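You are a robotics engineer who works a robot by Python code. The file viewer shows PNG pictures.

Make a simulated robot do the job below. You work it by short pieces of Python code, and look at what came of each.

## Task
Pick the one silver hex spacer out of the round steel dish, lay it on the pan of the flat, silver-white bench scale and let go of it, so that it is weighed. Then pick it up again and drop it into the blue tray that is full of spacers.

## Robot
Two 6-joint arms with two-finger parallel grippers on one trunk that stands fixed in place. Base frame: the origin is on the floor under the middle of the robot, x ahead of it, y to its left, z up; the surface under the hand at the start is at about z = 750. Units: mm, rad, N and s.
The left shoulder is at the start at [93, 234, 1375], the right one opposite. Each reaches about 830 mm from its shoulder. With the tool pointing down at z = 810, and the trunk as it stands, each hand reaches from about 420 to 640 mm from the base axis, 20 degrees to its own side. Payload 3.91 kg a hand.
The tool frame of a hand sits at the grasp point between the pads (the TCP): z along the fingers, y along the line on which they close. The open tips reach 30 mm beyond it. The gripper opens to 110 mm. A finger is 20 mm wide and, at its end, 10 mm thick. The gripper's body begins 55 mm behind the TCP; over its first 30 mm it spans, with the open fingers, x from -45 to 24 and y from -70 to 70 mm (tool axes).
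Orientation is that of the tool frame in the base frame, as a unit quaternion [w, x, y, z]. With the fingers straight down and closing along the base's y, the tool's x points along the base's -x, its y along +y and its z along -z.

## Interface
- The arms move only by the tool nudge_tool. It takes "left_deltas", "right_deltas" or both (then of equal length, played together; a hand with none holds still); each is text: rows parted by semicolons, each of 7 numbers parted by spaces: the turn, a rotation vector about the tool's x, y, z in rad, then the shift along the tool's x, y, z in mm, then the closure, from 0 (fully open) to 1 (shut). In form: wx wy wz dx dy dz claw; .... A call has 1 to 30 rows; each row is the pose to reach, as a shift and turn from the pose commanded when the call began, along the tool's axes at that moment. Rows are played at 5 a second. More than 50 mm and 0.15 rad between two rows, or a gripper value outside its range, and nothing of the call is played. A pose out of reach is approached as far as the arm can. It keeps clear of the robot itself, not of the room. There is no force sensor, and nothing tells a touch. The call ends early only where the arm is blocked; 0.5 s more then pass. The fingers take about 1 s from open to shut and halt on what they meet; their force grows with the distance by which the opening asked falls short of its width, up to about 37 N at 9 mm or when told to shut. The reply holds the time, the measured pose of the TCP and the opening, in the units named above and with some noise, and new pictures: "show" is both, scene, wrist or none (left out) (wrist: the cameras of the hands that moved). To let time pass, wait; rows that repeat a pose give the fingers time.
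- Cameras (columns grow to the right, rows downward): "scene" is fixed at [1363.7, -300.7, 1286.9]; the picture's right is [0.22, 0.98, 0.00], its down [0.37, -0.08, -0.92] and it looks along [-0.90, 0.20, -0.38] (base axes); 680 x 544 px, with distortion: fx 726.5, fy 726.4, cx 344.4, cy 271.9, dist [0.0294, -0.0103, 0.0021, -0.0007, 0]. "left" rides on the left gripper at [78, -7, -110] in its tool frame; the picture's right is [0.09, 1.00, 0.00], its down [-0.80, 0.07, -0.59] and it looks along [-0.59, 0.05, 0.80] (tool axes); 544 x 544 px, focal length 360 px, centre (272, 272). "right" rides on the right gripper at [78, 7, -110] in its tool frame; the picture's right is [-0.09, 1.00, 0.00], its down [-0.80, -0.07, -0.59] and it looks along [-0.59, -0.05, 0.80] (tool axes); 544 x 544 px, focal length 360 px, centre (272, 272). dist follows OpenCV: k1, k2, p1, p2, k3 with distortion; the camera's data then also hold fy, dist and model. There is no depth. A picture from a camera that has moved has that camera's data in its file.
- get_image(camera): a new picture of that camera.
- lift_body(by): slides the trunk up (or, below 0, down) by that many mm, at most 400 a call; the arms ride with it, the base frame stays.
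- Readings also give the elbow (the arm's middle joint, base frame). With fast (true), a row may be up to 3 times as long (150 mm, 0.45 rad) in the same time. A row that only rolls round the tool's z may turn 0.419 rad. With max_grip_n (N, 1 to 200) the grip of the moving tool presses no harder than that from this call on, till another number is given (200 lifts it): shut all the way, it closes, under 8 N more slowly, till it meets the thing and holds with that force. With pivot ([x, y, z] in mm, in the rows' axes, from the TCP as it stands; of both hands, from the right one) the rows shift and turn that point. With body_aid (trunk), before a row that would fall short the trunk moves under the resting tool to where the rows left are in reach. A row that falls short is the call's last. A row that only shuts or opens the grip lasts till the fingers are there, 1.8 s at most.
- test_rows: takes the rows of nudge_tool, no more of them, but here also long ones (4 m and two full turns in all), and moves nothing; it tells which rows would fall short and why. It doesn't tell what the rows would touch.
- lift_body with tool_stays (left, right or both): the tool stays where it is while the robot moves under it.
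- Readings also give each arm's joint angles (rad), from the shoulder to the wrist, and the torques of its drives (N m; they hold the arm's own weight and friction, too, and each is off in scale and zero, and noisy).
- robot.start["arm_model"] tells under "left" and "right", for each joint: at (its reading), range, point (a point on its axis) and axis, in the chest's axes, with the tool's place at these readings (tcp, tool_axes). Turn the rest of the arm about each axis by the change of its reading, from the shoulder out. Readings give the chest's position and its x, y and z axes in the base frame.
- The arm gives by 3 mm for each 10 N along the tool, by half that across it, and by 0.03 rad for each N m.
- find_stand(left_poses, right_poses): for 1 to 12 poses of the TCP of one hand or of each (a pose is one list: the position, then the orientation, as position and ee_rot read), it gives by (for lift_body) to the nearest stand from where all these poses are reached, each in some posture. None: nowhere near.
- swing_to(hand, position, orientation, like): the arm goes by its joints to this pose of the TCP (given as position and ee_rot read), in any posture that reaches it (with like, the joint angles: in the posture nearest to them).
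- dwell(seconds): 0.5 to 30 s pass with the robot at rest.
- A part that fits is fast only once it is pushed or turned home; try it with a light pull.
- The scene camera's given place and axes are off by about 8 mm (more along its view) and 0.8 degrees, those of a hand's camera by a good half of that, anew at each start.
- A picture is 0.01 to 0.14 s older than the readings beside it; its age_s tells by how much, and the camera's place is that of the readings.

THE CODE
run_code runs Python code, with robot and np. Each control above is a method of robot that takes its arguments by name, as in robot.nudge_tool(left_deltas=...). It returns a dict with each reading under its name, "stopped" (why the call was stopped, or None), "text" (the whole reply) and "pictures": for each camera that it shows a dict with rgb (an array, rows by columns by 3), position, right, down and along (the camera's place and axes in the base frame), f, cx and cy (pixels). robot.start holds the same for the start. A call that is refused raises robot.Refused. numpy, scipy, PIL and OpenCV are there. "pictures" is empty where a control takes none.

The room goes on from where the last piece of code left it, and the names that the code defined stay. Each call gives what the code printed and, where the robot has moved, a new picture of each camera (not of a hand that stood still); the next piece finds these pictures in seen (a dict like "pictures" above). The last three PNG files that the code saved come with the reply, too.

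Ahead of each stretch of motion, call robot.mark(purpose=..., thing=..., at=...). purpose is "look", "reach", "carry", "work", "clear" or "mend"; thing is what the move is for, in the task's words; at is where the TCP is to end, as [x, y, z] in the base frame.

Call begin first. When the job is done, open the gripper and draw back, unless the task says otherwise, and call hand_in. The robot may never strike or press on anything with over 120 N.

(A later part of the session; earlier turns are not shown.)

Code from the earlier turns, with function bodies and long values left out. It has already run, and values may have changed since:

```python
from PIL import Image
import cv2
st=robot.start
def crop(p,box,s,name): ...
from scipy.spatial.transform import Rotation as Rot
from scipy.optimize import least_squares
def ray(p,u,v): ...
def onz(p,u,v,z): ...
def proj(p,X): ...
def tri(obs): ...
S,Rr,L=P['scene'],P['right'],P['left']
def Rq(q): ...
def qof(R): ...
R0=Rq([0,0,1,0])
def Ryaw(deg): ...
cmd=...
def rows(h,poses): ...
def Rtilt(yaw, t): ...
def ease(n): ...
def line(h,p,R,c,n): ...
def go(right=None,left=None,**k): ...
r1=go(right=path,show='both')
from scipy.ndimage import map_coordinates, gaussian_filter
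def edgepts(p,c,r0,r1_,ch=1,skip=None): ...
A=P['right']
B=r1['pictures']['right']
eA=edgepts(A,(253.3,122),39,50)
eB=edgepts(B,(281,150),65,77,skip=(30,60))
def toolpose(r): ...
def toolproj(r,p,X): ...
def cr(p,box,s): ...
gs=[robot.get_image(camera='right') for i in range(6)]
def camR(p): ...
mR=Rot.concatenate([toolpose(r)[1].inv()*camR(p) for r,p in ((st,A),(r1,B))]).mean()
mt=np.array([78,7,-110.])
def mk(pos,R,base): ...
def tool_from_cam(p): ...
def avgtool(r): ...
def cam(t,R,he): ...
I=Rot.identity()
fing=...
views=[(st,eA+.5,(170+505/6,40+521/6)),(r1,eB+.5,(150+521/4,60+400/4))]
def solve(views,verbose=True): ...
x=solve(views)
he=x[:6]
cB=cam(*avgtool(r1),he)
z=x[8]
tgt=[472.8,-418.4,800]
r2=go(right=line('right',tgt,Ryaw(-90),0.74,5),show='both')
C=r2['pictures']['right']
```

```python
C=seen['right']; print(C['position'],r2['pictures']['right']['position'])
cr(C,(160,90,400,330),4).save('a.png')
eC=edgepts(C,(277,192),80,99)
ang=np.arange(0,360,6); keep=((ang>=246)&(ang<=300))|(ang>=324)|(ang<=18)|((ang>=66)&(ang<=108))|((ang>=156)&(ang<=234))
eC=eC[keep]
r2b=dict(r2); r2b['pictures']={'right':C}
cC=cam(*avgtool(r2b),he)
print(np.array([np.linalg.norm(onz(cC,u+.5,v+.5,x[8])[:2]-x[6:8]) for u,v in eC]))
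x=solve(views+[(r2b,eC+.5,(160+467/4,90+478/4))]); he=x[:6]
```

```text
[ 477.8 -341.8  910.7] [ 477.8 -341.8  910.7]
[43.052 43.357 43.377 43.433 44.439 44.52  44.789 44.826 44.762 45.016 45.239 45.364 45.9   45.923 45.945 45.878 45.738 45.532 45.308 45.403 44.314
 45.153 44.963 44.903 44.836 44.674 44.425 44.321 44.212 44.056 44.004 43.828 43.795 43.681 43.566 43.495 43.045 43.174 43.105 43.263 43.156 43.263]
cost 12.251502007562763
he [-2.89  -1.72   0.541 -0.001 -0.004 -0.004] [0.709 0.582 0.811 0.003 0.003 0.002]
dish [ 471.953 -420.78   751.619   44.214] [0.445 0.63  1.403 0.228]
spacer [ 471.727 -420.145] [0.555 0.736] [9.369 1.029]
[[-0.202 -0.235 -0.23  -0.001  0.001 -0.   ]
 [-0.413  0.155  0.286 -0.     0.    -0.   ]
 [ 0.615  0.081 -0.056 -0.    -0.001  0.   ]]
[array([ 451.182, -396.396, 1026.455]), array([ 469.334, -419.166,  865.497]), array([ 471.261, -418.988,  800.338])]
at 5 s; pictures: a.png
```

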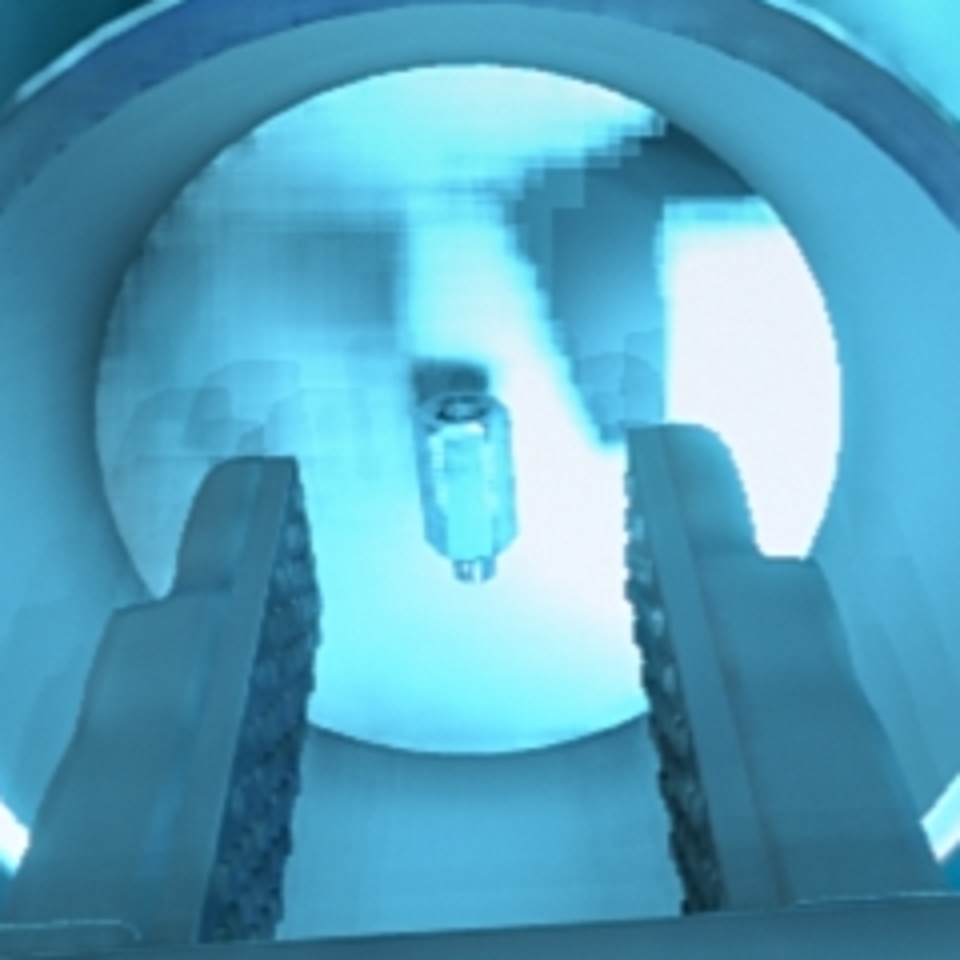

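```python
tgt=[473.0,-419.4,782.8]
robot.mark(purpose='reach',thing='silver hex spacer in the steel dish',at=tgt)
path=line('right',tgt,Ryaw(-90),0.76,3)+[(np.array(tgt),Ryaw(-90),1.0)]
r3=go(right=path,show='both',max_grip_n=15)
cr(r3['pictures']['right'],(160,110,400,350),4).save('a.png')
```

```text
None 7.5 [473.2, -420.1, 784.0] [0.0, 0.707, 0.707, 0.0] 10.8 [9.37, 7.14, -0.18, 3.26, -0.06, -0.04, -0.17]
at 8 s; pictures: scene, right, a.png
```

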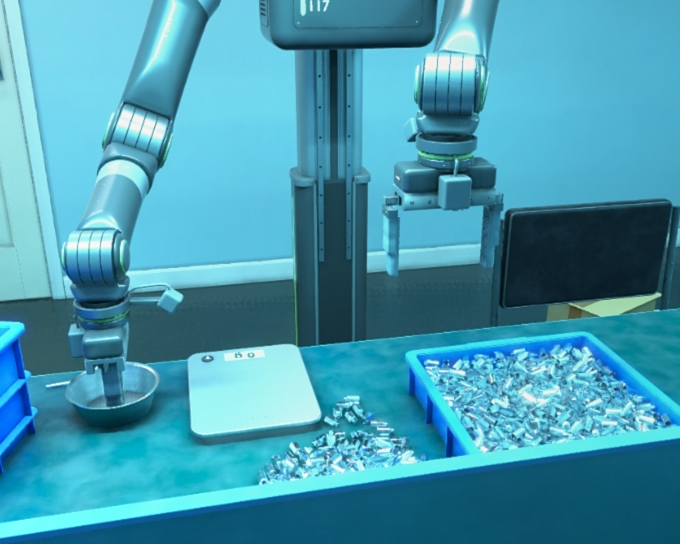

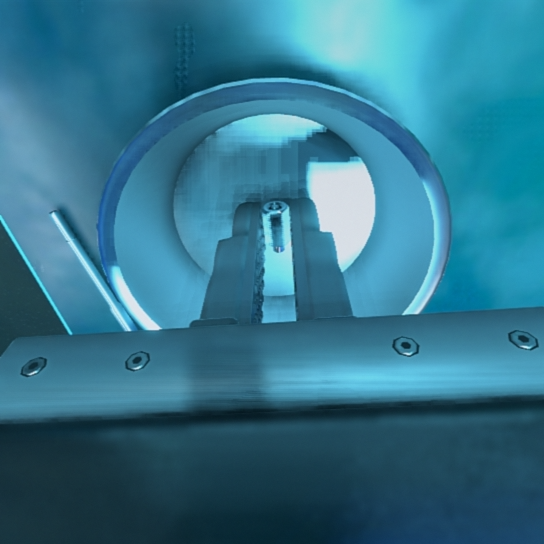

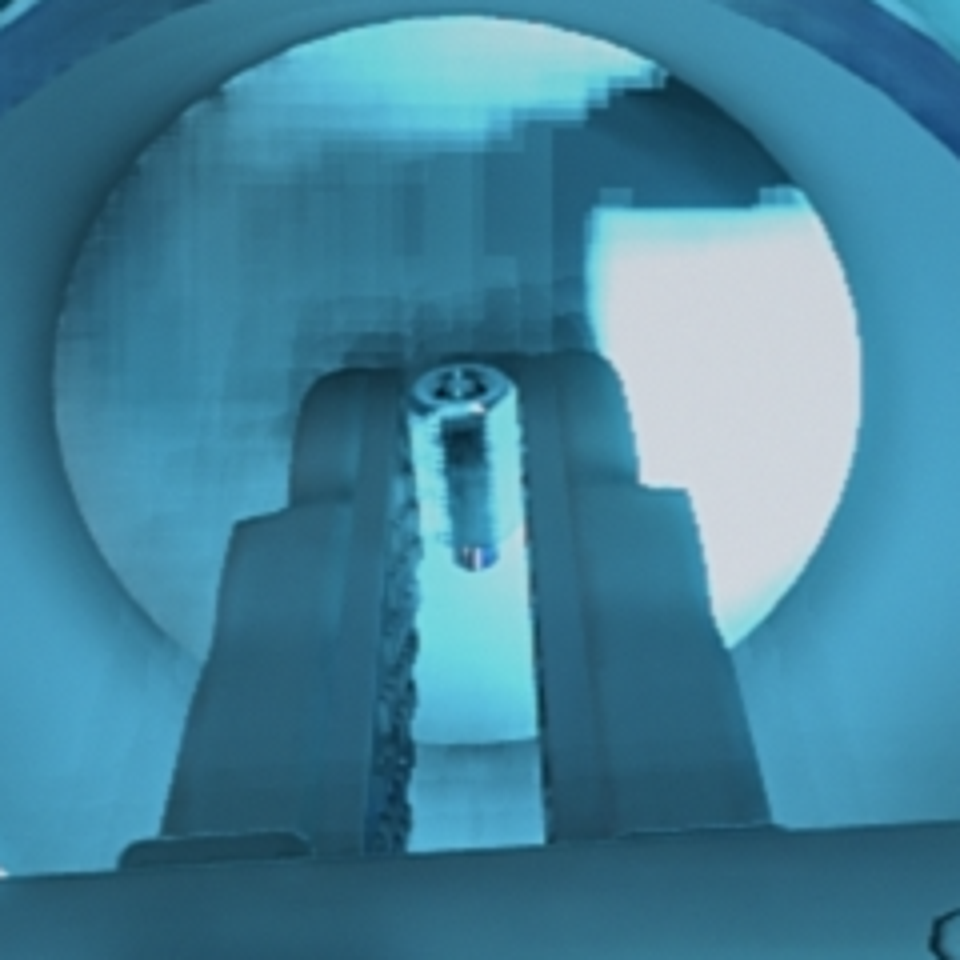

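```python
cA=cam(*avgtool(st),he)
lp=np.array(st['left_position']); rp=avgtool(st)[0]
kn=[(rp+[0,-60,-30],(64,238.3),1.5),(rp+[0,60,-30],(164,231.3),1.5),(lp+[0,-60,-30],(392,275.5),1.5),(lp+[0,60,-30],(486.5,267.3),1.5),
    (np.array([471.7,-420.1,761.2]),(20+385/4,320+326/4),0.7)]
def scam(d): return mk(S['position']+d[:3],camR(S)*Rot.from_rotvec(d[3:]),S)
def res(d):
    c=scam(d); return np.concatenate([d[:3]/8,d[3:]/0.014]+[(proj(c,X)-uv)/s for X,uv,s in kn])
s=least_squares(res,np.zeros(6),x_scale='jac'); print(s.x,s.fun); S2=scam(s.x)
print('tare',tri([(S2,20+750/4,320+154/4),(cA,395.3,12)]))
print('disp',tri([(S2,20+820/4,320+165/4),(cA,425,25)]))
print('rod end',tri([(S2,20+105/4,320+266/4),(cA,132,44)]))
print('corner',tri([(S2,20+697/4,320+452/4),(cA,354,217)]))
print([onz(S2,20+u/4,320+v/4,766).round() for u,v in [(680,140),(1105,100),(1200,390),(697,455)]])
print('tray',tri([(S2,421,356),(L,281,2)]))
for z in (790,800): print(' tray',[onz(S2,u,v,z).round(0) for u,v in [(407,354),(586,333),(470,450),(680,417)]])
cr(S,(170,330,340,460),7).save('a.png')
cr(A,(340,0,544,230),5).save('b.png')
```

```text
[ 8.473  2.098 16.858  0.003 -0.007 -0.005] [ 1.059  0.262  2.107  0.236 -0.515 -0.331  0.901 -1.166 -0.172 -0.841  0.148 -0.488 -0.126 -0.202 -0.323  1.174]
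tare (array([ 389.1, -292.8,  769.1]), [array([ 0.5, -0.2]), array([-1. ,  0.3])])
disp (array([ 400.4, -267.2,  767.9]), [array([ 0.8, -0.4]), array([-1.7,  0.4])])
rod end (array([ 392.4, -521.9,  752.6]), [array([0.3, 0. ]), array([-0.4,  0.1])])
corner (array([ 577.3, -317.3,  767.8]), [array([ 0.4, -0.1]), array([-0.4,  0. ])])
[array([ 367., -319.,  766.]), array([ 370., -156.,  766.]), array([ 575., -157.,  766.]), array([ 576., -318.,  766.])]
tray (array([519.9,  -6.1, 810.3]), [array([-2.6, -0.1]), array([4.8, 2.6])])
 tray [array([476.,  -9., 790.]), array([469., 281., 790.]), array([713.,  -4., 790.]), array([702., 278., 790.])]
 tray [array([493., -14., 800.]), array([486., 270., 800.]), array([726., -10., 800.]), array([715., 267., 800.])]
at 8 s; pictures: a.png, b.png
```

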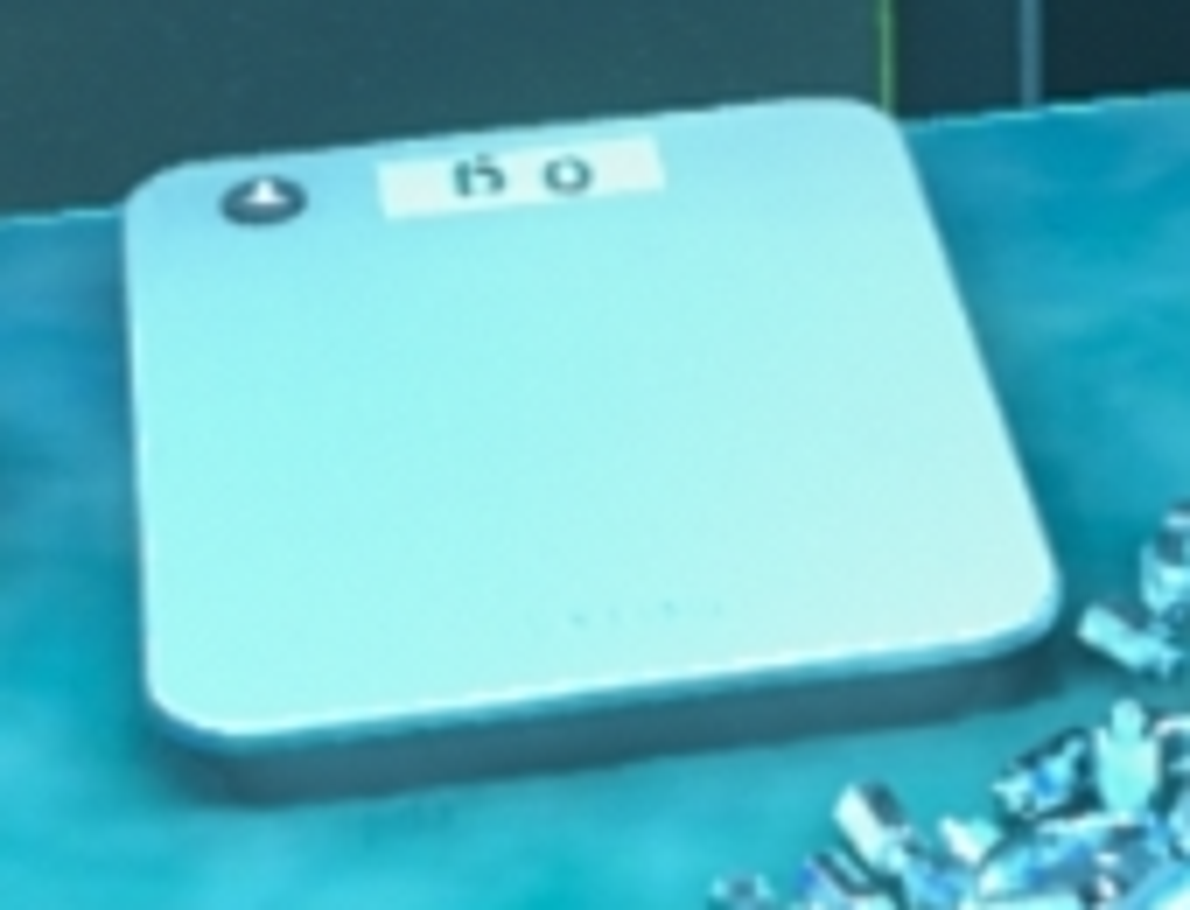

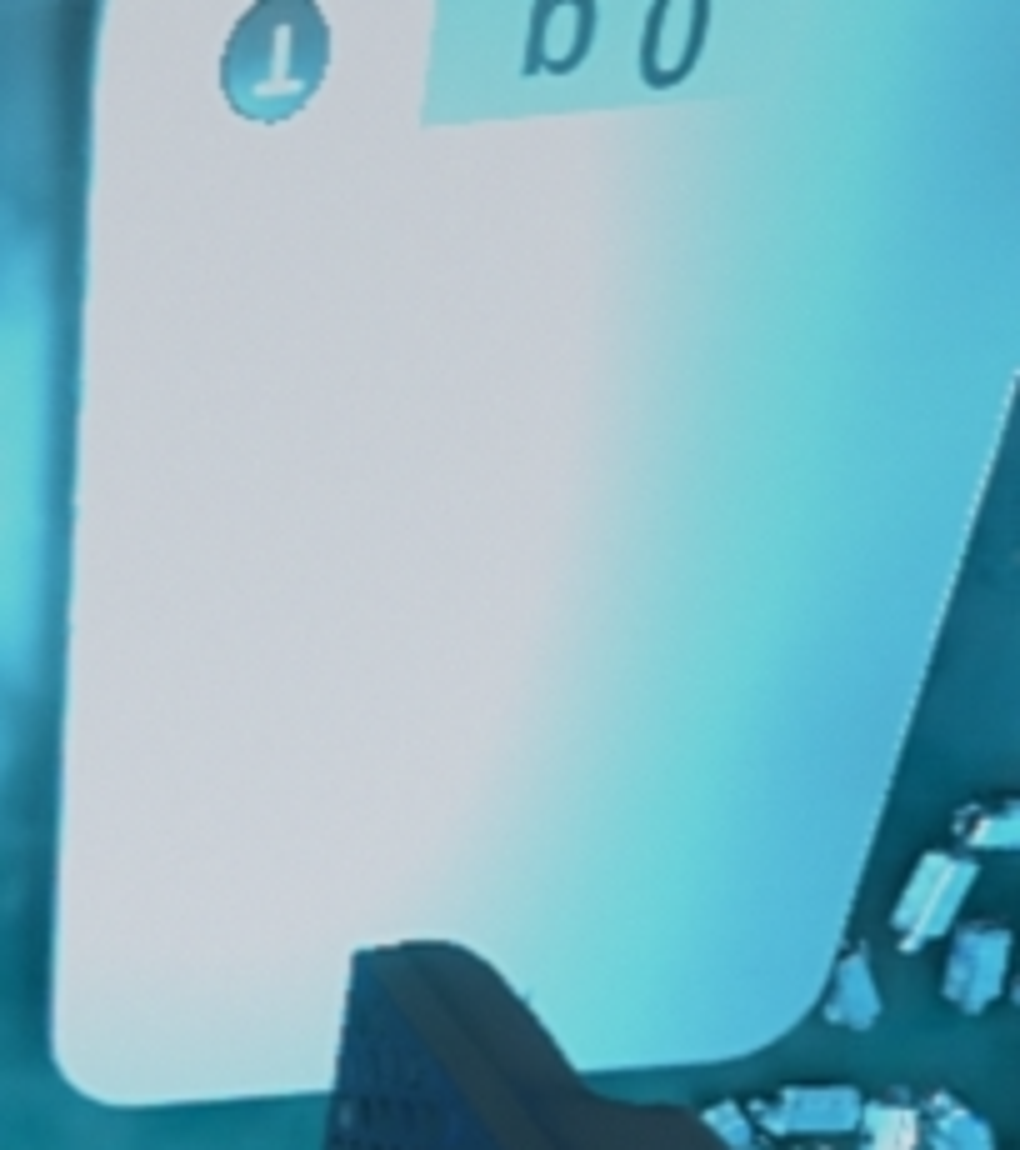

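```python
def bez(ctrl,n):
    from math import comb
    c=np.array(ctrl,float); k=len(c)-1; t=np.linspace(0,1,400)
    pts=sum(np.outer(comb(k,i)*t**i*(1-t)**(k-i),c[i]) for i in range(k+1))
    s=np.r_[0,np.cumsum(np.linalg.norm(np.diff(pts,axis=0),axis=1))]; s/=s[-1]
    return [np.array([np.interp(e,s,pts[:,j]) for j in range(3)]) for e in ease(n)]
p0=cmd['right'][0]; tgt=[488,-238,818]
pts=bez([p0,p0+[0,0,80],[473,-410,890],[488,-250,880],tgt],12)
print(np.round(pts))
robot.mark(purpose='carry',thing='silver hex spacer to the pan of the bench scale',at=[488,-238,800])
r4=go(right=[(p,Ryaw(-90),1.0) for p in pts],show='both')
cr(r4['pictures']['right'],(0,60,400,340),3).save('a.png')
cr(r4['pictures']['scene'],(170,320,340,450),6).save('b.png')
```

```text
[[ 473. -419.  796.]
 [ 473. -418.  814.]
 [ 473. -413.  835.]
 [ 475. -399.  855.]
 [ 477. -376.  867.]
 [ 479. -349.  871.]
 [ 481. -322.  869.]
 [ 483. -296.  864.]
 [ 485. -273.  855.]
 [ 487. -255.  844.]
 [ 488. -243.  830.]
 [ 488. -238.  818.]]
None 10.9 [487.6, -237.9, 819.4] [0.0, 0.707, 0.707, 0.0] 10.8 [11.77, 0.46, -0.16, 6.28, -0.1, -0.08, -0.03]
at 11 s; pictures: scene, right, a.png, b.png
```

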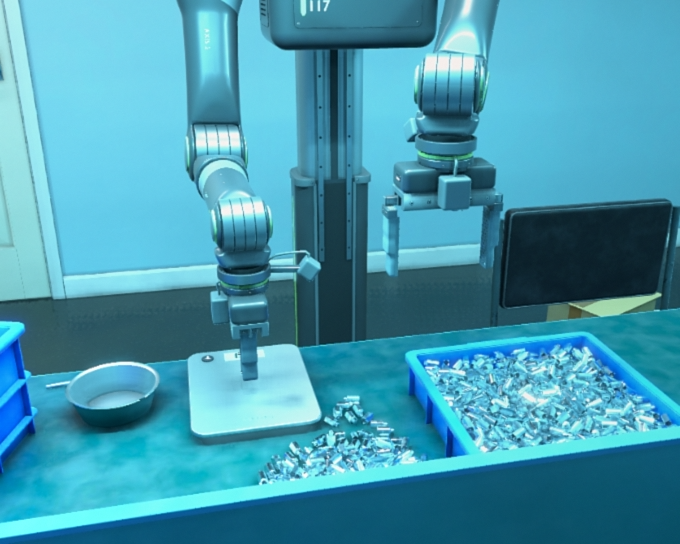

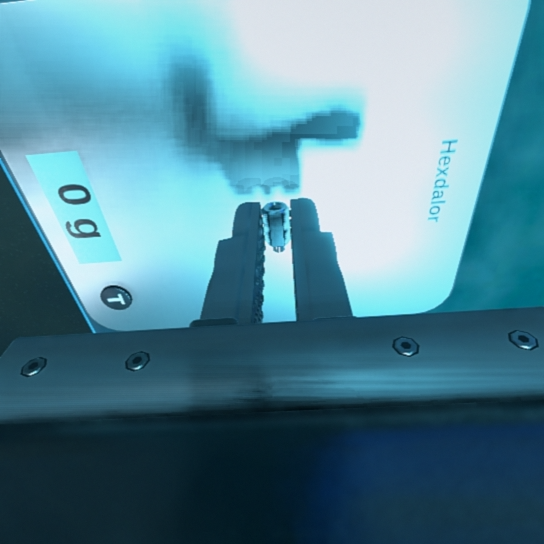

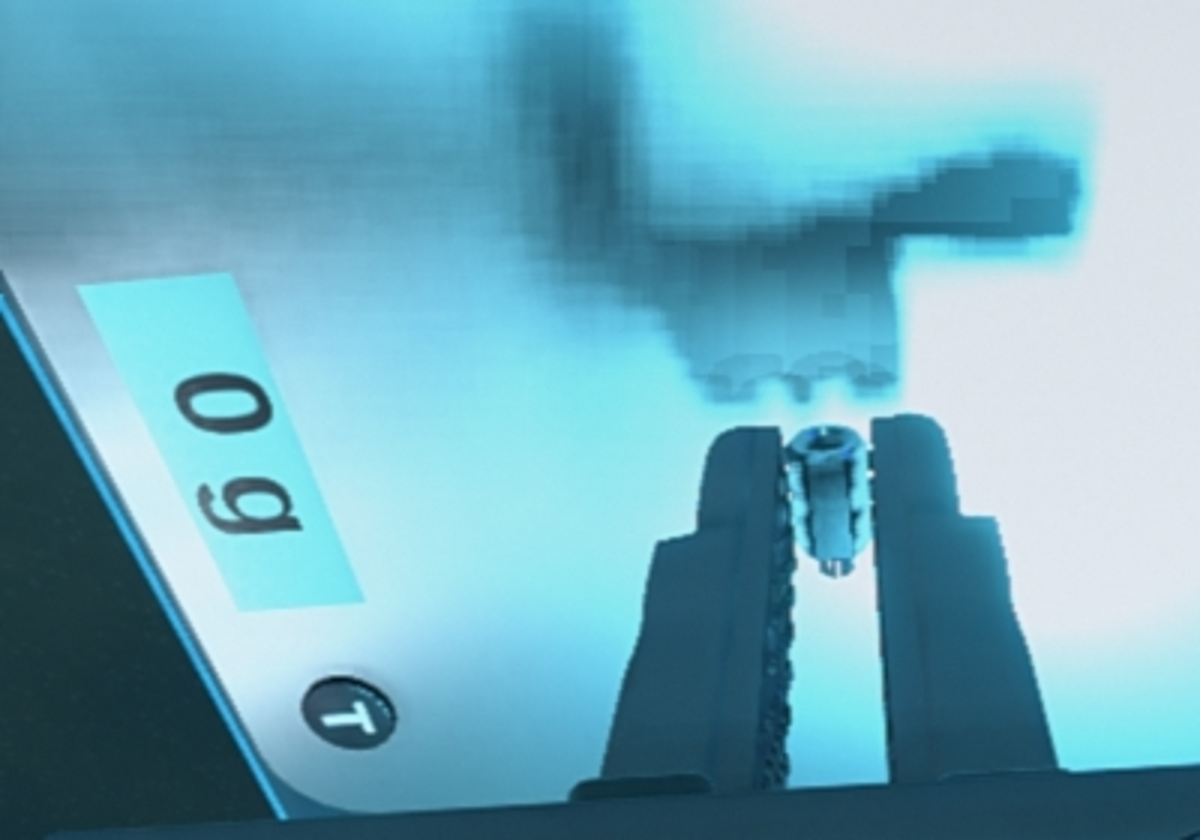

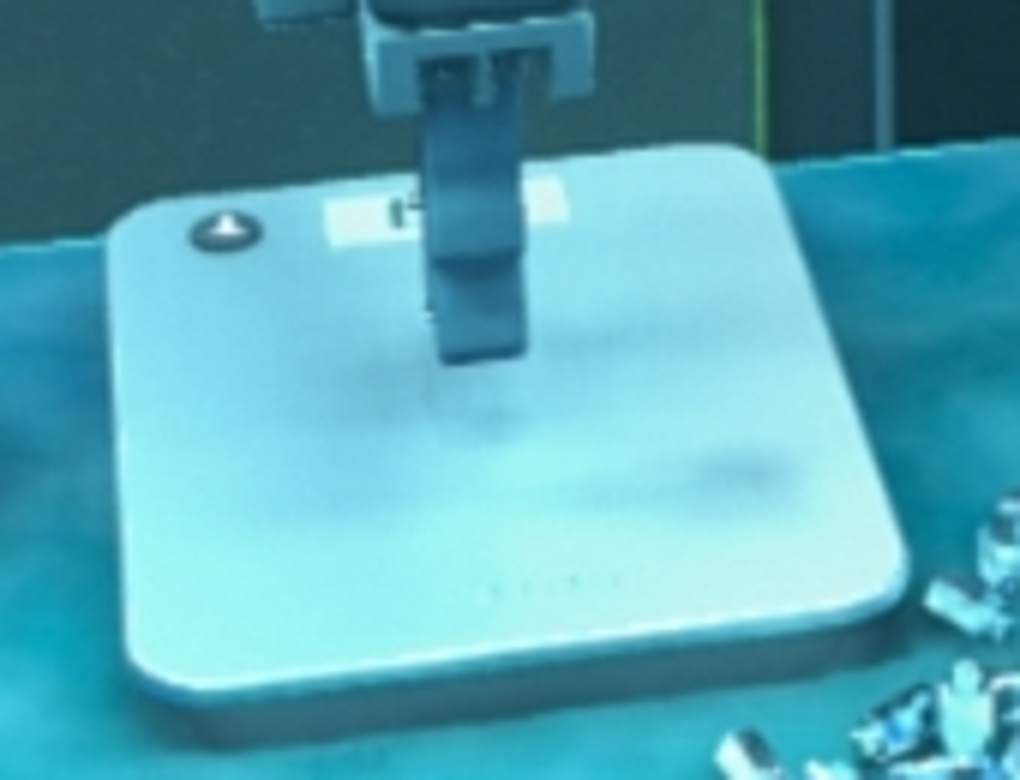

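```python
cD=cam(*avgtool(r4),he); print(avgtool(r4)[0],avgtool(r3)[0])
print('disp corner',tri([(cA,340+422/5,128/5),(cD,366/3,60+602/3)]))
print('disp corner3',tri([(cA,340+422/5,128/5),(cD,366/3,60+602/3),(S2,170+385/7,330+219/7)]))
print('tare',tri([(cA,340+276/5,58/5),(cD,349/3,60+713/3)]))
for (a,b) in (((385,219),(366,602)),((665,188),(232,272)),((652,135),(77,286)),((377,165),(240,611))):
    print(tri([(S2,170+a[0]/7,330+a[1]/7),(cD,b[0]/3,60+b[1]/3)]))
# spacer in tool frame
c0=cam(np.zeros(3),I,he)
def ontoolx(u,v,xx):
    d=ray(c0,u,v); return c0['position']+d*(xx-c0['position'][0])/d[0]
print(ontoolx(828/3,60+443/3,8.5), ontoolx(160+463/4,110+385/4,8.5))
```

```text
[ 487.618 -238.117  819.732] [ 473.3   -420.58   783.571]
disp corner (array([ 400.8, -266.7,  768.8]), [array([-0.2,  0.3]), array([-0.5, -0.2])])
disp corner3 (array([ 400.6, -267.4,  767.9]), [array([-1.4,  0.2]), array([0.2, 0. ]), array([ 0.7, -0.4])])
tare (array([ 388.8, -292.1,  768.9]), [array([-0.1,  0.2]), array([-0.2, -0.1])])
(array([ 399.7, -268.3,  766.8]), [array([0.1, 0.1]), array([-0.1,  0.3])])
(array([ 399.7, -208.1,  767. ]), [array([0.3, 0.2]), array([-0.2,  1.3])])
(array([ 375.3, -208.1,  767. ]), [array([0.3, 0.2]), array([-0.2,  1.3])])
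(array([ 375.7, -268.4,  766.9]), [array([0.1, 0.2]), array([-0.2,  0.5])])
[ 8.5    0.302 25.434] [ 8.5    0.201 26.754]
at 11 s; pictures: none, as the robot has not moved
```

```python
tgt=np.array([488,-238,798.3])
robot.mark(purpose='carry',thing='silver hex spacer to the pan of the bench scale',at=tgt.tolist())
r5=go(right=line('right',tgt,Ryaw(-90),1.0,4),show='wrist')
cr(r5['pictures']['right'],(0,100,400,380),3).save('a.png')
```

```text
None 12.0 [487.6, -238.1, 798.7] [-0.001, 0.707, 0.707, -0.001] 10.8 [12.13, 0.12, -0.2, 6.3, -0.02, 0.05, -0.05]
at 12 s; pictures: scene, right, a.png
```

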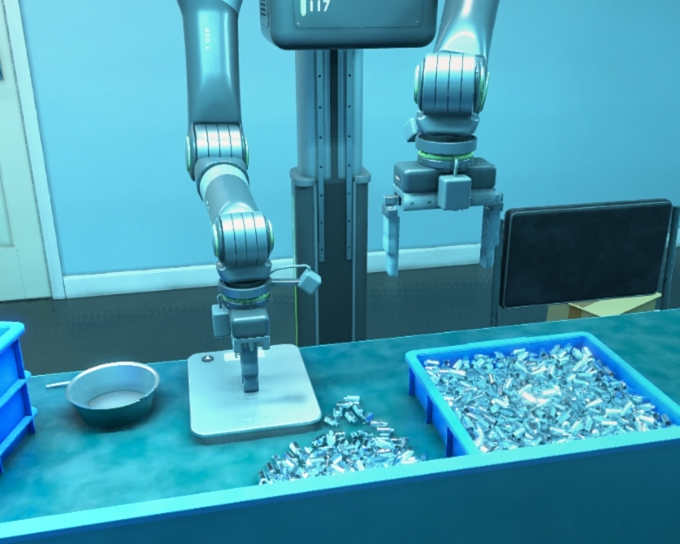

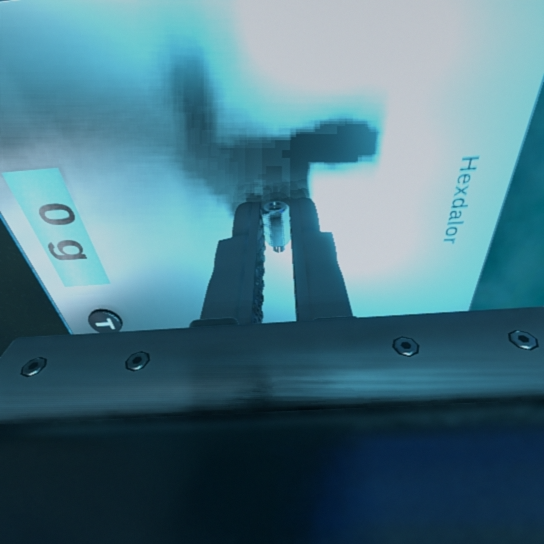

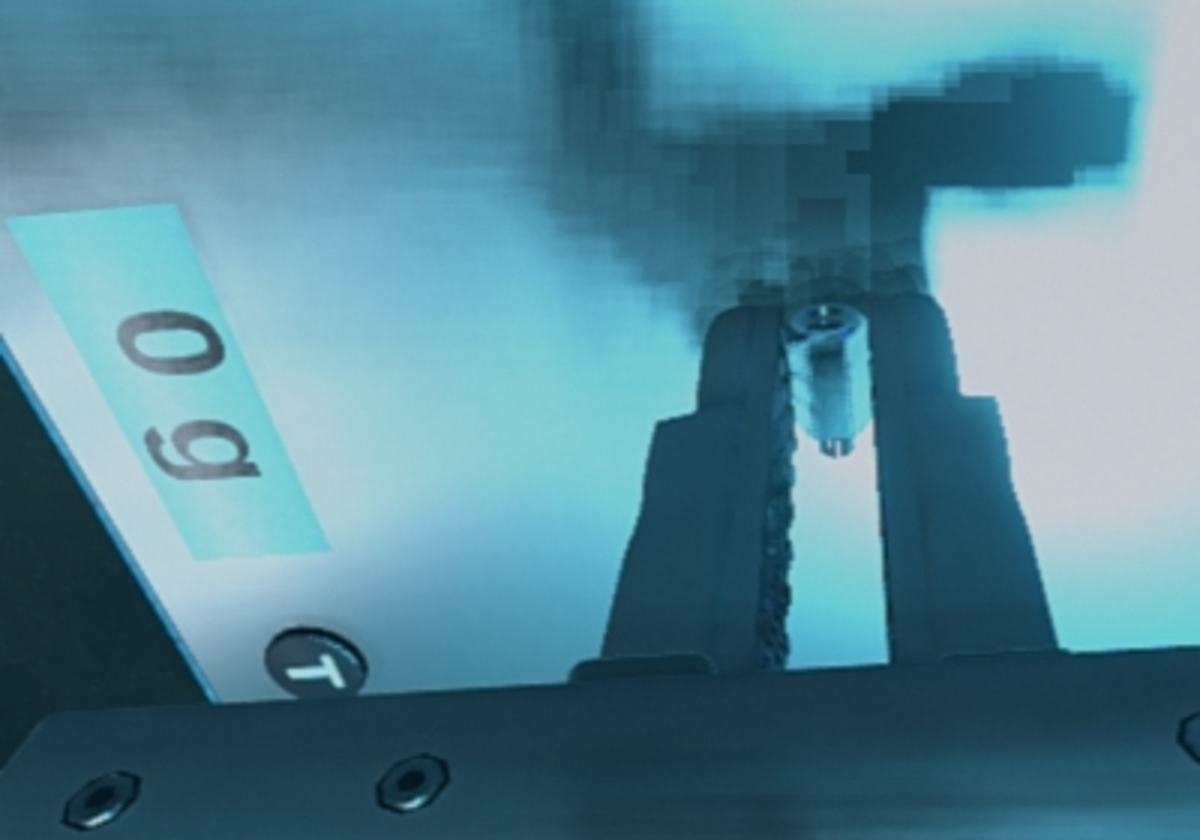

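```python
cE=cam(*avgtool(r5),he); print(avgtool(r5)[0])
for a,b in (((366,602),(331,550)),((232,272),(177,204)),((77,286),(6,218)),((240,611),(196,561))):
    print(tri([(cD,a[0]/3,60+a[1]/3),(cE,b[0]/3,100+b[1]/3)]), onz(cE,b[0]/3,100+b[1]/3,767),onz(cD,a[0]/3,60+a[1]/3,767))
print(tri([(cA,340+422/5,128/5),(cE,331/3,100+550/3)]))
print(tri([(S2,170+385/7,330+219/7),(cE,331/3,100+550/3)]))
g=robot.get_image(camera='right')['pictures']['right']
cr(g,(200,160,350,280),7).save('a.png')
cr(seen['scene'],(220,360,280,410),14).save('b.png')
```

```text
[ 487.517 -238.325  799.494]
(array([ 399.4, -269.2,  765.4]), [array([0.8, 0.3]), array([-0.8, -0.4])]) [ 400.82  -268.283  767.   ] [ 400.002 -267.913  767.   ]
(array([ 397.7, -209.4,  762.2]), [array([1.2, 1.1]), array([-1.4, -1.2])]) [ 401.11  -208.415  767.   ] [ 400.018 -207.522  767.   ]
(array([ 371.3, -209.9,  760.6]), [array([1.1, 1.1]), array([-1.3, -1.1])]) [ 376.849 -208.347  767.   ] [ 375.686 -207.575  767.   ]
(array([ 376.4, -268.5,  766.8]), [array([1.1, 0.5]), array([-1.2, -0.6])]) [ 377.02  -268.755  767.   ] [ 376.082 -267.968  767.   ]
(array([ 401.1, -266.8,  768.5]), [array([-0.6,  0.9]), array([-1.5, -0.4])])
(array([ 400.8, -268.3,  767.3]), [array([0.1, 0.1]), array([-0.2,  0.4])])
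at 12 s; pictures: a.png, b.png
```

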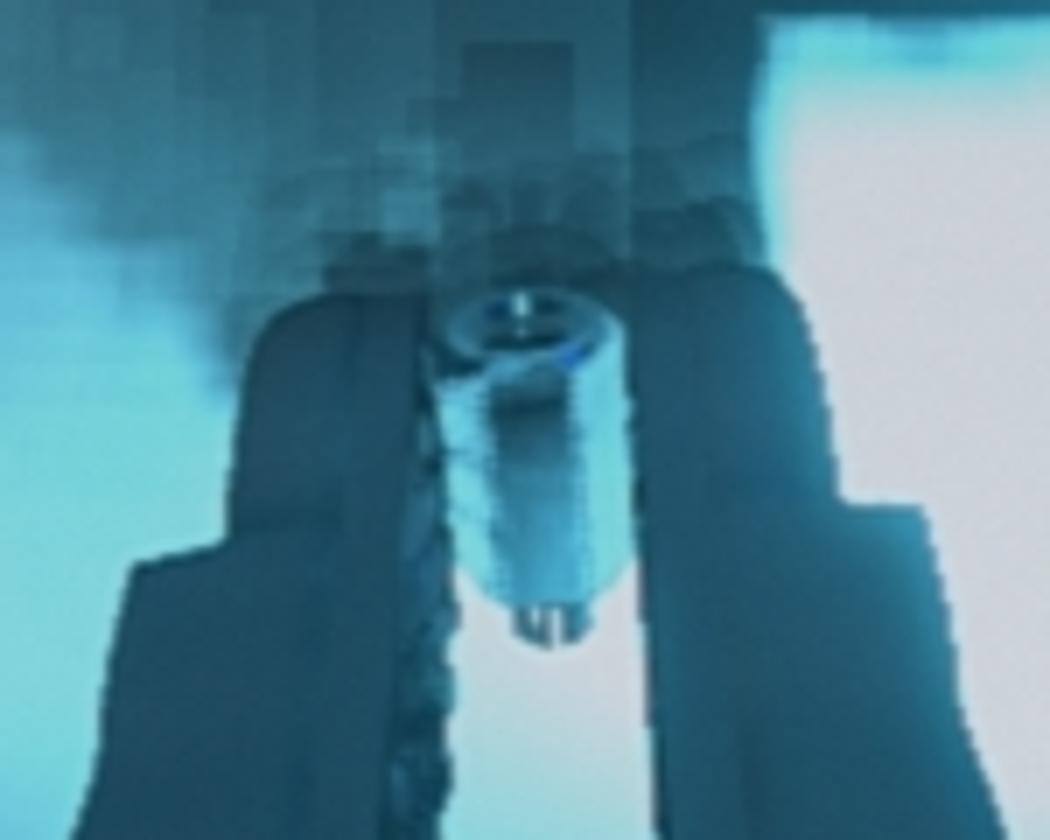

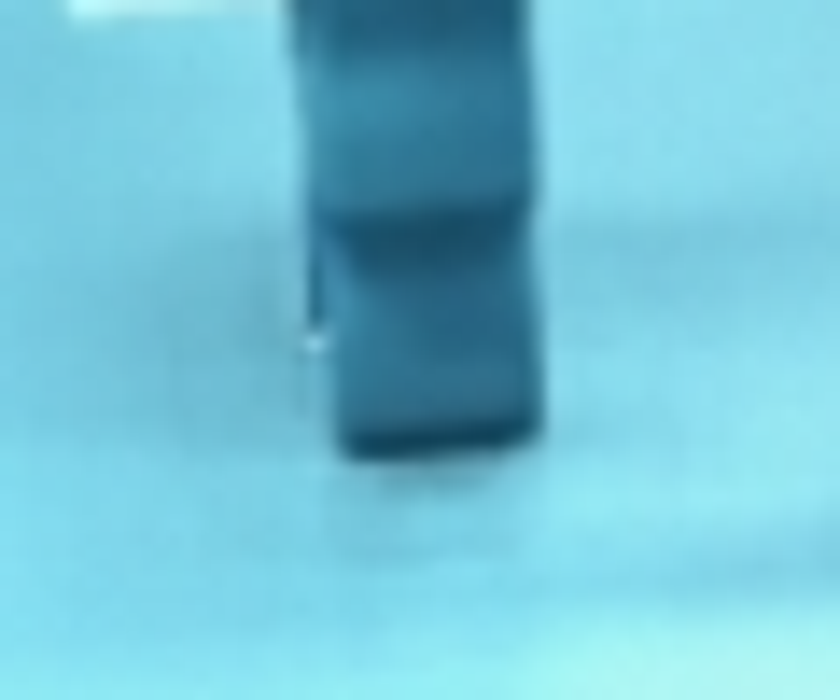

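```python
low=np.array([488,-238,797.3]); up=np.array([488,-238,822.0]); Rg=Ryaw(-90)
robot.mark(purpose='clear',thing='silver hex spacer on the pan, to be weighed',at=up.tolist())
path=[(low,Rg,1.0),(low,Rg,0.72),(low+[0,0,4],Rg,0.72),(low+[0,0,15],Rg,0.72),(up,Rg,0.72)]
r6=go(right=path,show='wrist')
d=robot.dwell(seconds=2.0)
g=robot.get_image(camera='right')['pictures']['right']
im=Image.new('RGB',(1200,1200)); im.paste(cr(r6['pictures']['right'],(0,120,400,320),3),(0,0)); im.paste(cr(g,(0,120,400,320),3),(0,600)); im.save('a.png')
```

```text
None 13.8 [487.1, -238.3, 822.7] [-0.001, 0.707, 0.707, 0.0] 30.7 [11.42, 1.23, 0.01, 6.09, 0.05, -0.11, -0.05]
at 16 s; pictures: scene, right, a.png
```

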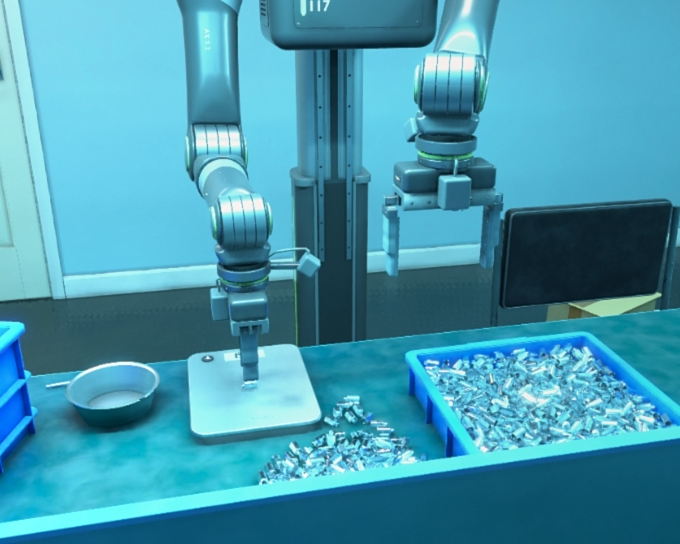

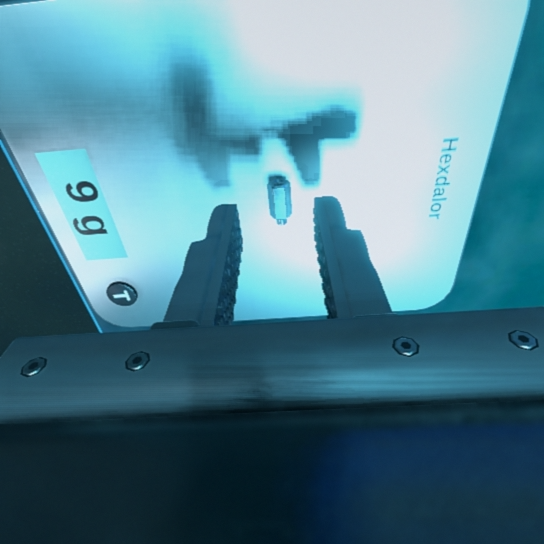

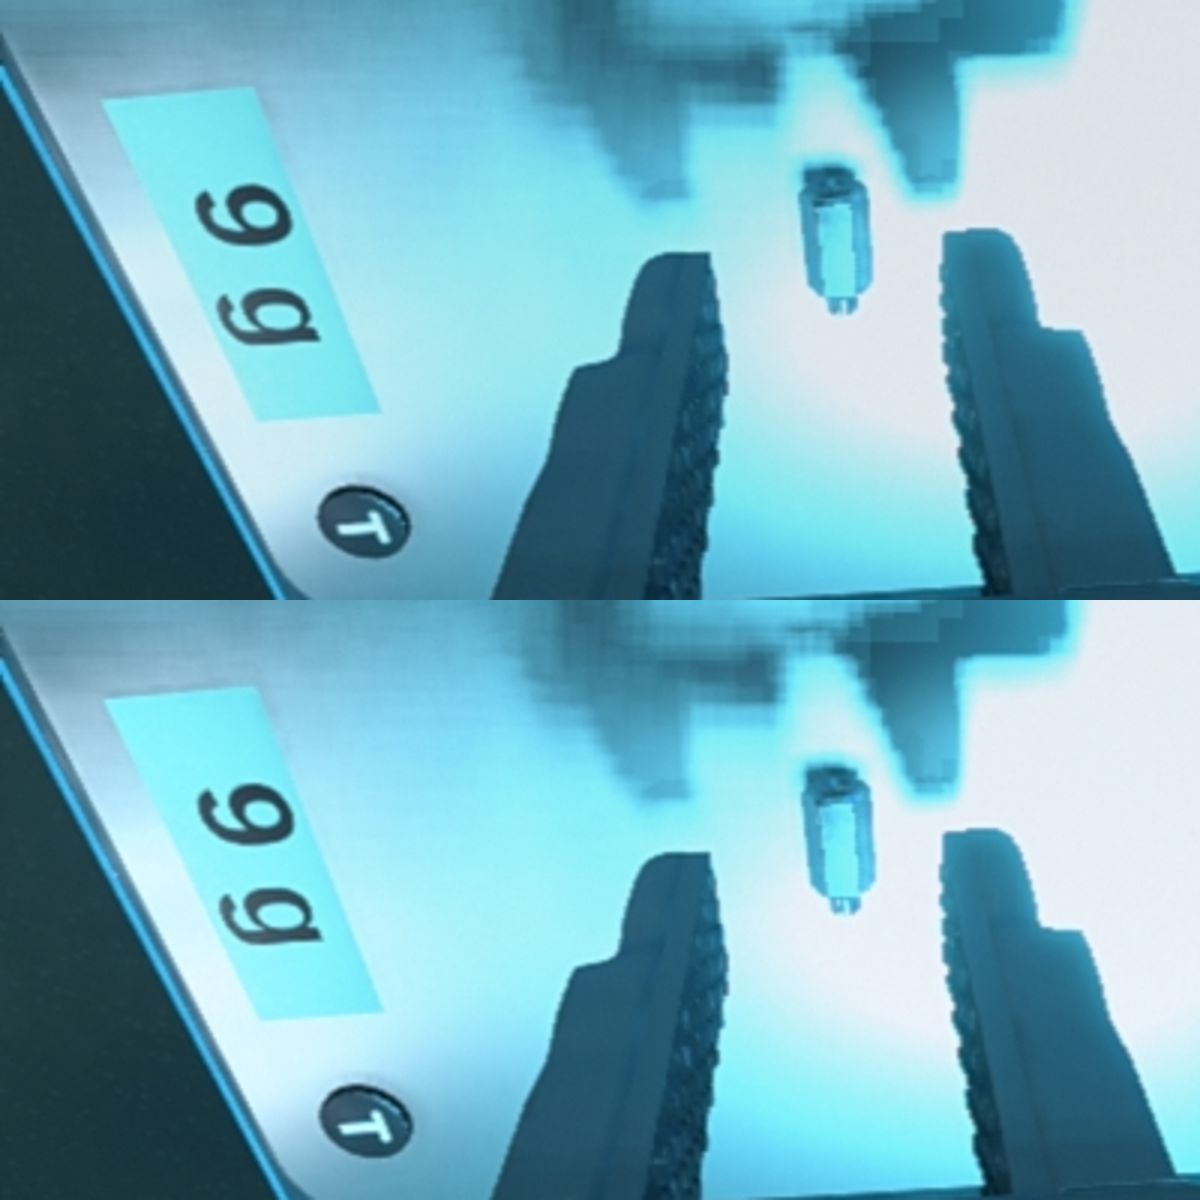

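```python
r6b=dict(d); r6b['pictures']={'right':g}
cF=cam(*avgtool(r6b),he); print(avgtool(r6b)[0],onz(cF,838/3,120+(842-600)/3,772.3))
tgt=np.array([488.5,-238,798.0])
robot.mark(purpose='reach',thing='silver hex spacer on the pan of the scale',at=tgt.tolist())
r7=go(right=line('right',tgt,Rg,0.72,4)+[(tgt,Rg,1.0)],show='wrist',max_grip_n=15)
cr(r7['pictures']['right'],(0,100,400,380),3).save('a.png')
def carry(end,tilt,lend,n=14):
    p0=cmd['right'][0]
    pts=bez([p0,p0+[0,0,70],[540,-130,910],[end[0],end[1]-40,905],end],n)
    e=ease(n); R=[(p,Rtilt(-90,tilt*max(0,(s-0.15)/0.85)),1.0) for p,s in zip(pts,e)]
    Lp=line('left',lend,R0,0,n-3); Lp+=[Lp[-1]]*3
    return R,Lp
Rp,Lp=carry([580,68,865],20,[590,270,990])
print(np.round([np.r_[a[0],b[0]] for a,b in zip(Rp,Lp)]))
print(robot.test_rows(right_deltas=rows('right',Rp),left_deltas=rows('left',Lp))['text'])
```

```text
[ 486.118 -238.318  822.608] [ 487.334 -238.413  772.3  ]
None 18.6 [488.1, -238.3, 799.4] [-0.002, 0.707, 0.707, 0.002] 10.9 [12.04, 1.35, 0.0, 5.68, -0.03, 0.02, -0.06]
[[ 489. -236.  814.  598.    5. 1000.]
 [ 493. -227.  832.  598.   27.  999.]
 [ 500. -211.  849.  597.   53.  998.]
 [ 509. -189.  864.  596.   82.  997.]
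 [ 519. -163.  875.  595.  114.  996.]
 [ 529. -135.  884.  594.  146.  995.]
 [ 539. -104.  890.  593.  177.  993.]
 [ 549.  -73.  893.  592.  206.  992.]
 [ 557.  -43.  894.  591.  232.  991.]
 [ 565.  -14.  892.  591.  254.  991.]
 [ 571.   13.  888.  590.  270.  990.]
 [ 576.   37.  882.  590.  270.  990.]
 [ 579.   55.  874.  590.  270.  990.]
 [ 580.   68.  865.  590.  270.  990.]]
every row is in reach
at 19 s; pictures: scene, right, a.png
```

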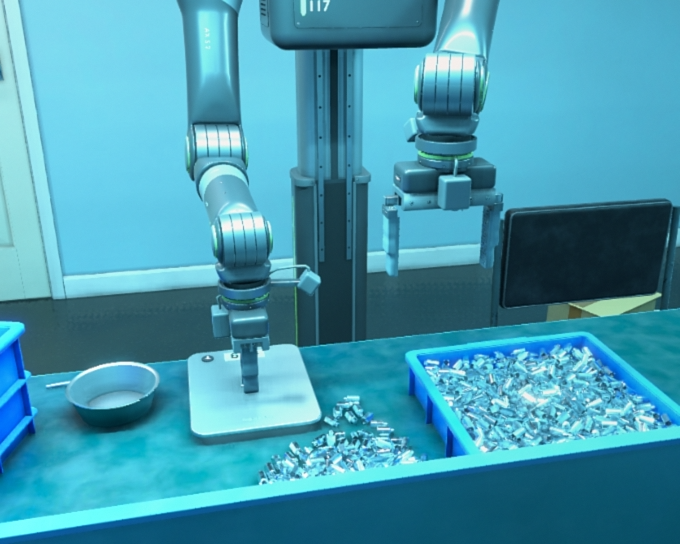

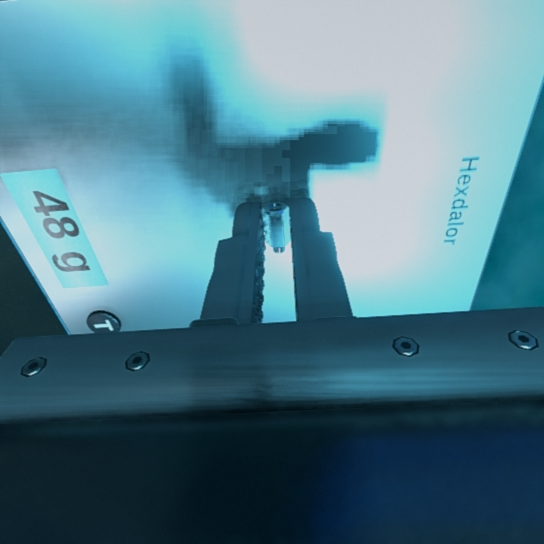

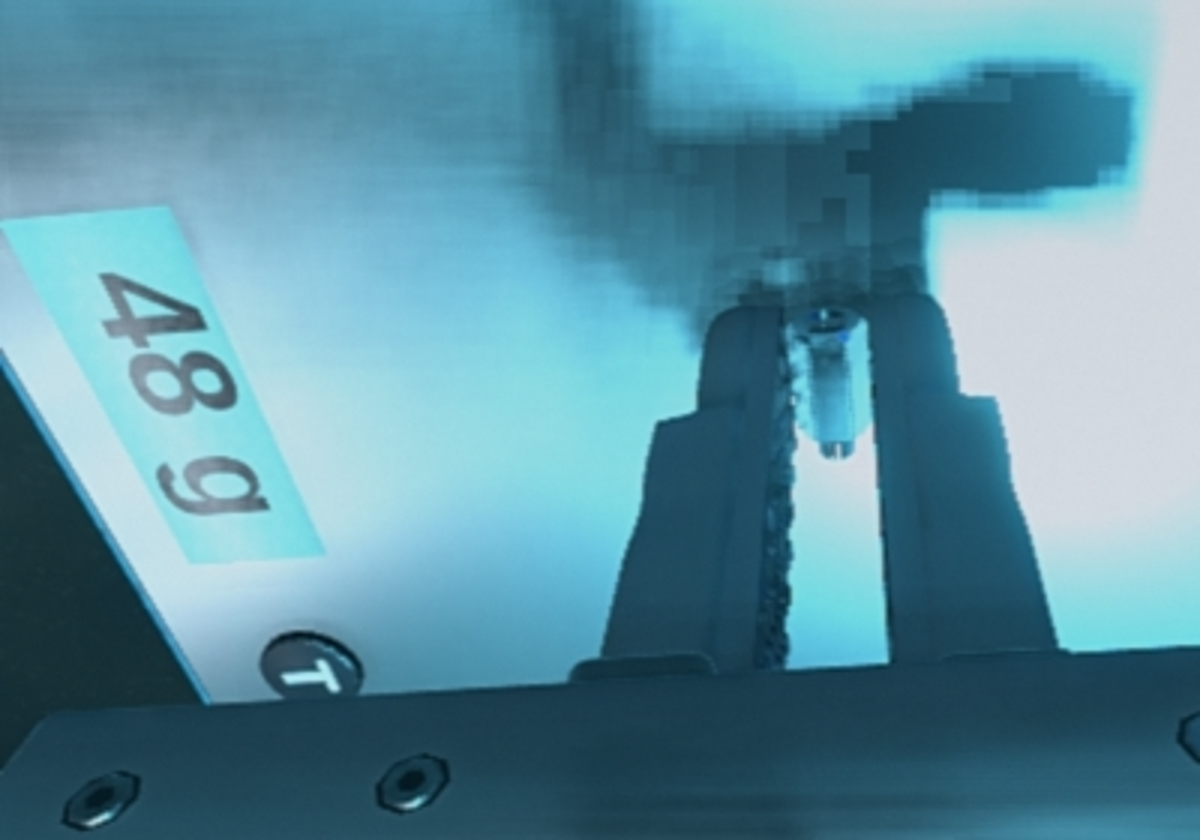

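```python
def ortho(p,z,xs,ys):
    X,Y=np.meshgrid(xs,ys,indexing='ij'); r=np.stack([X,Y,np.full_like(X,z)],-1)-p['position']
    a=r@p['right']/(r@p['along']); b=r@p['down']/(r@p['along'])
    if 'dist' in p:
        k1,k2,p1,p2,_=p['dist']; q=a*a+b*b; f=1+k1*q+k2*q*q
        a,b=a*f+2*p1*a*b+p2*(q+2*a*a),b*f+p1*(q+2*b*b)+2*p2*a*b
    return cv2.remap(p['rgb'],(p['cx']+p['f']*a-.5).astype('f'),(p['cy']+p['f']*b-.5).astype('f'),cv2.INTER_CUBIC)
xs=np.arange(480,720,.4); ys=np.arange(-140,280,.4)
Image.fromarray(np.vstack([ortho(L,805.,xs,ys),ortho(S2,805.,xs,ys)])).save('a.png')
cr(seen['scene'],(390,320,680,470),4).save('b.png')
for x0,x1,y0,y1 in ((550,620,30,120),(600,670,40,140),(560,640,110,200)):
  out=[]
  for z in range(780,850,5):
    a=ortho(L,float(z),np.arange(x0,x1,1.),np.arange(y0,y1,1.))[:,:,1].astype('f'); b=ortho(S2,float(z),np.arange(x0-4,x1+4,1.),np.arange(y0-8,y1+8,1.))[:,:,1].astype('f')
    f=lambda i: gaussian_filter(i,1.5)-gaussian_filter(i,7)
    out.append((z,round(float(cv2.matchTemplate(f(b),f(a),cv2.TM_CCOEFF_NORMED).max()),2)))
  print(out)
```

```text
[(780, 0.1), (785, 0.09), (790, 0.08), (795, 0.19), (800, 0.26), (805, 0.09), (810, 0.09), (815, 0.12), (820, 0.06), (825, 0.14), (830, 0.09), (835, 0.1), (840, 0.13), (845, 0.12)]
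[(780, 0.12), (785, 0.07), (790, 0.11), (795, 0.2), (800, 0.22), (805, 0.2), (810, 0.17), (815, 0.2), (820, 0.09), (825, 0.08), (830, 0.13), (835, 0.12), (840, 0.16), (845, 0.09)]
[(780, 0.12), (785, 0.12), (790, 0.07), (795, 0.19), (800, 0.19), (805, 0.1), (810, 0.13), (815, 0.15), (820, 0.08), (825, 0.14), (830, 0.1), (835, 0.16), (840, 0.06), (845, 0.08)]
at 19 s; pictures: a.png, b.png
```

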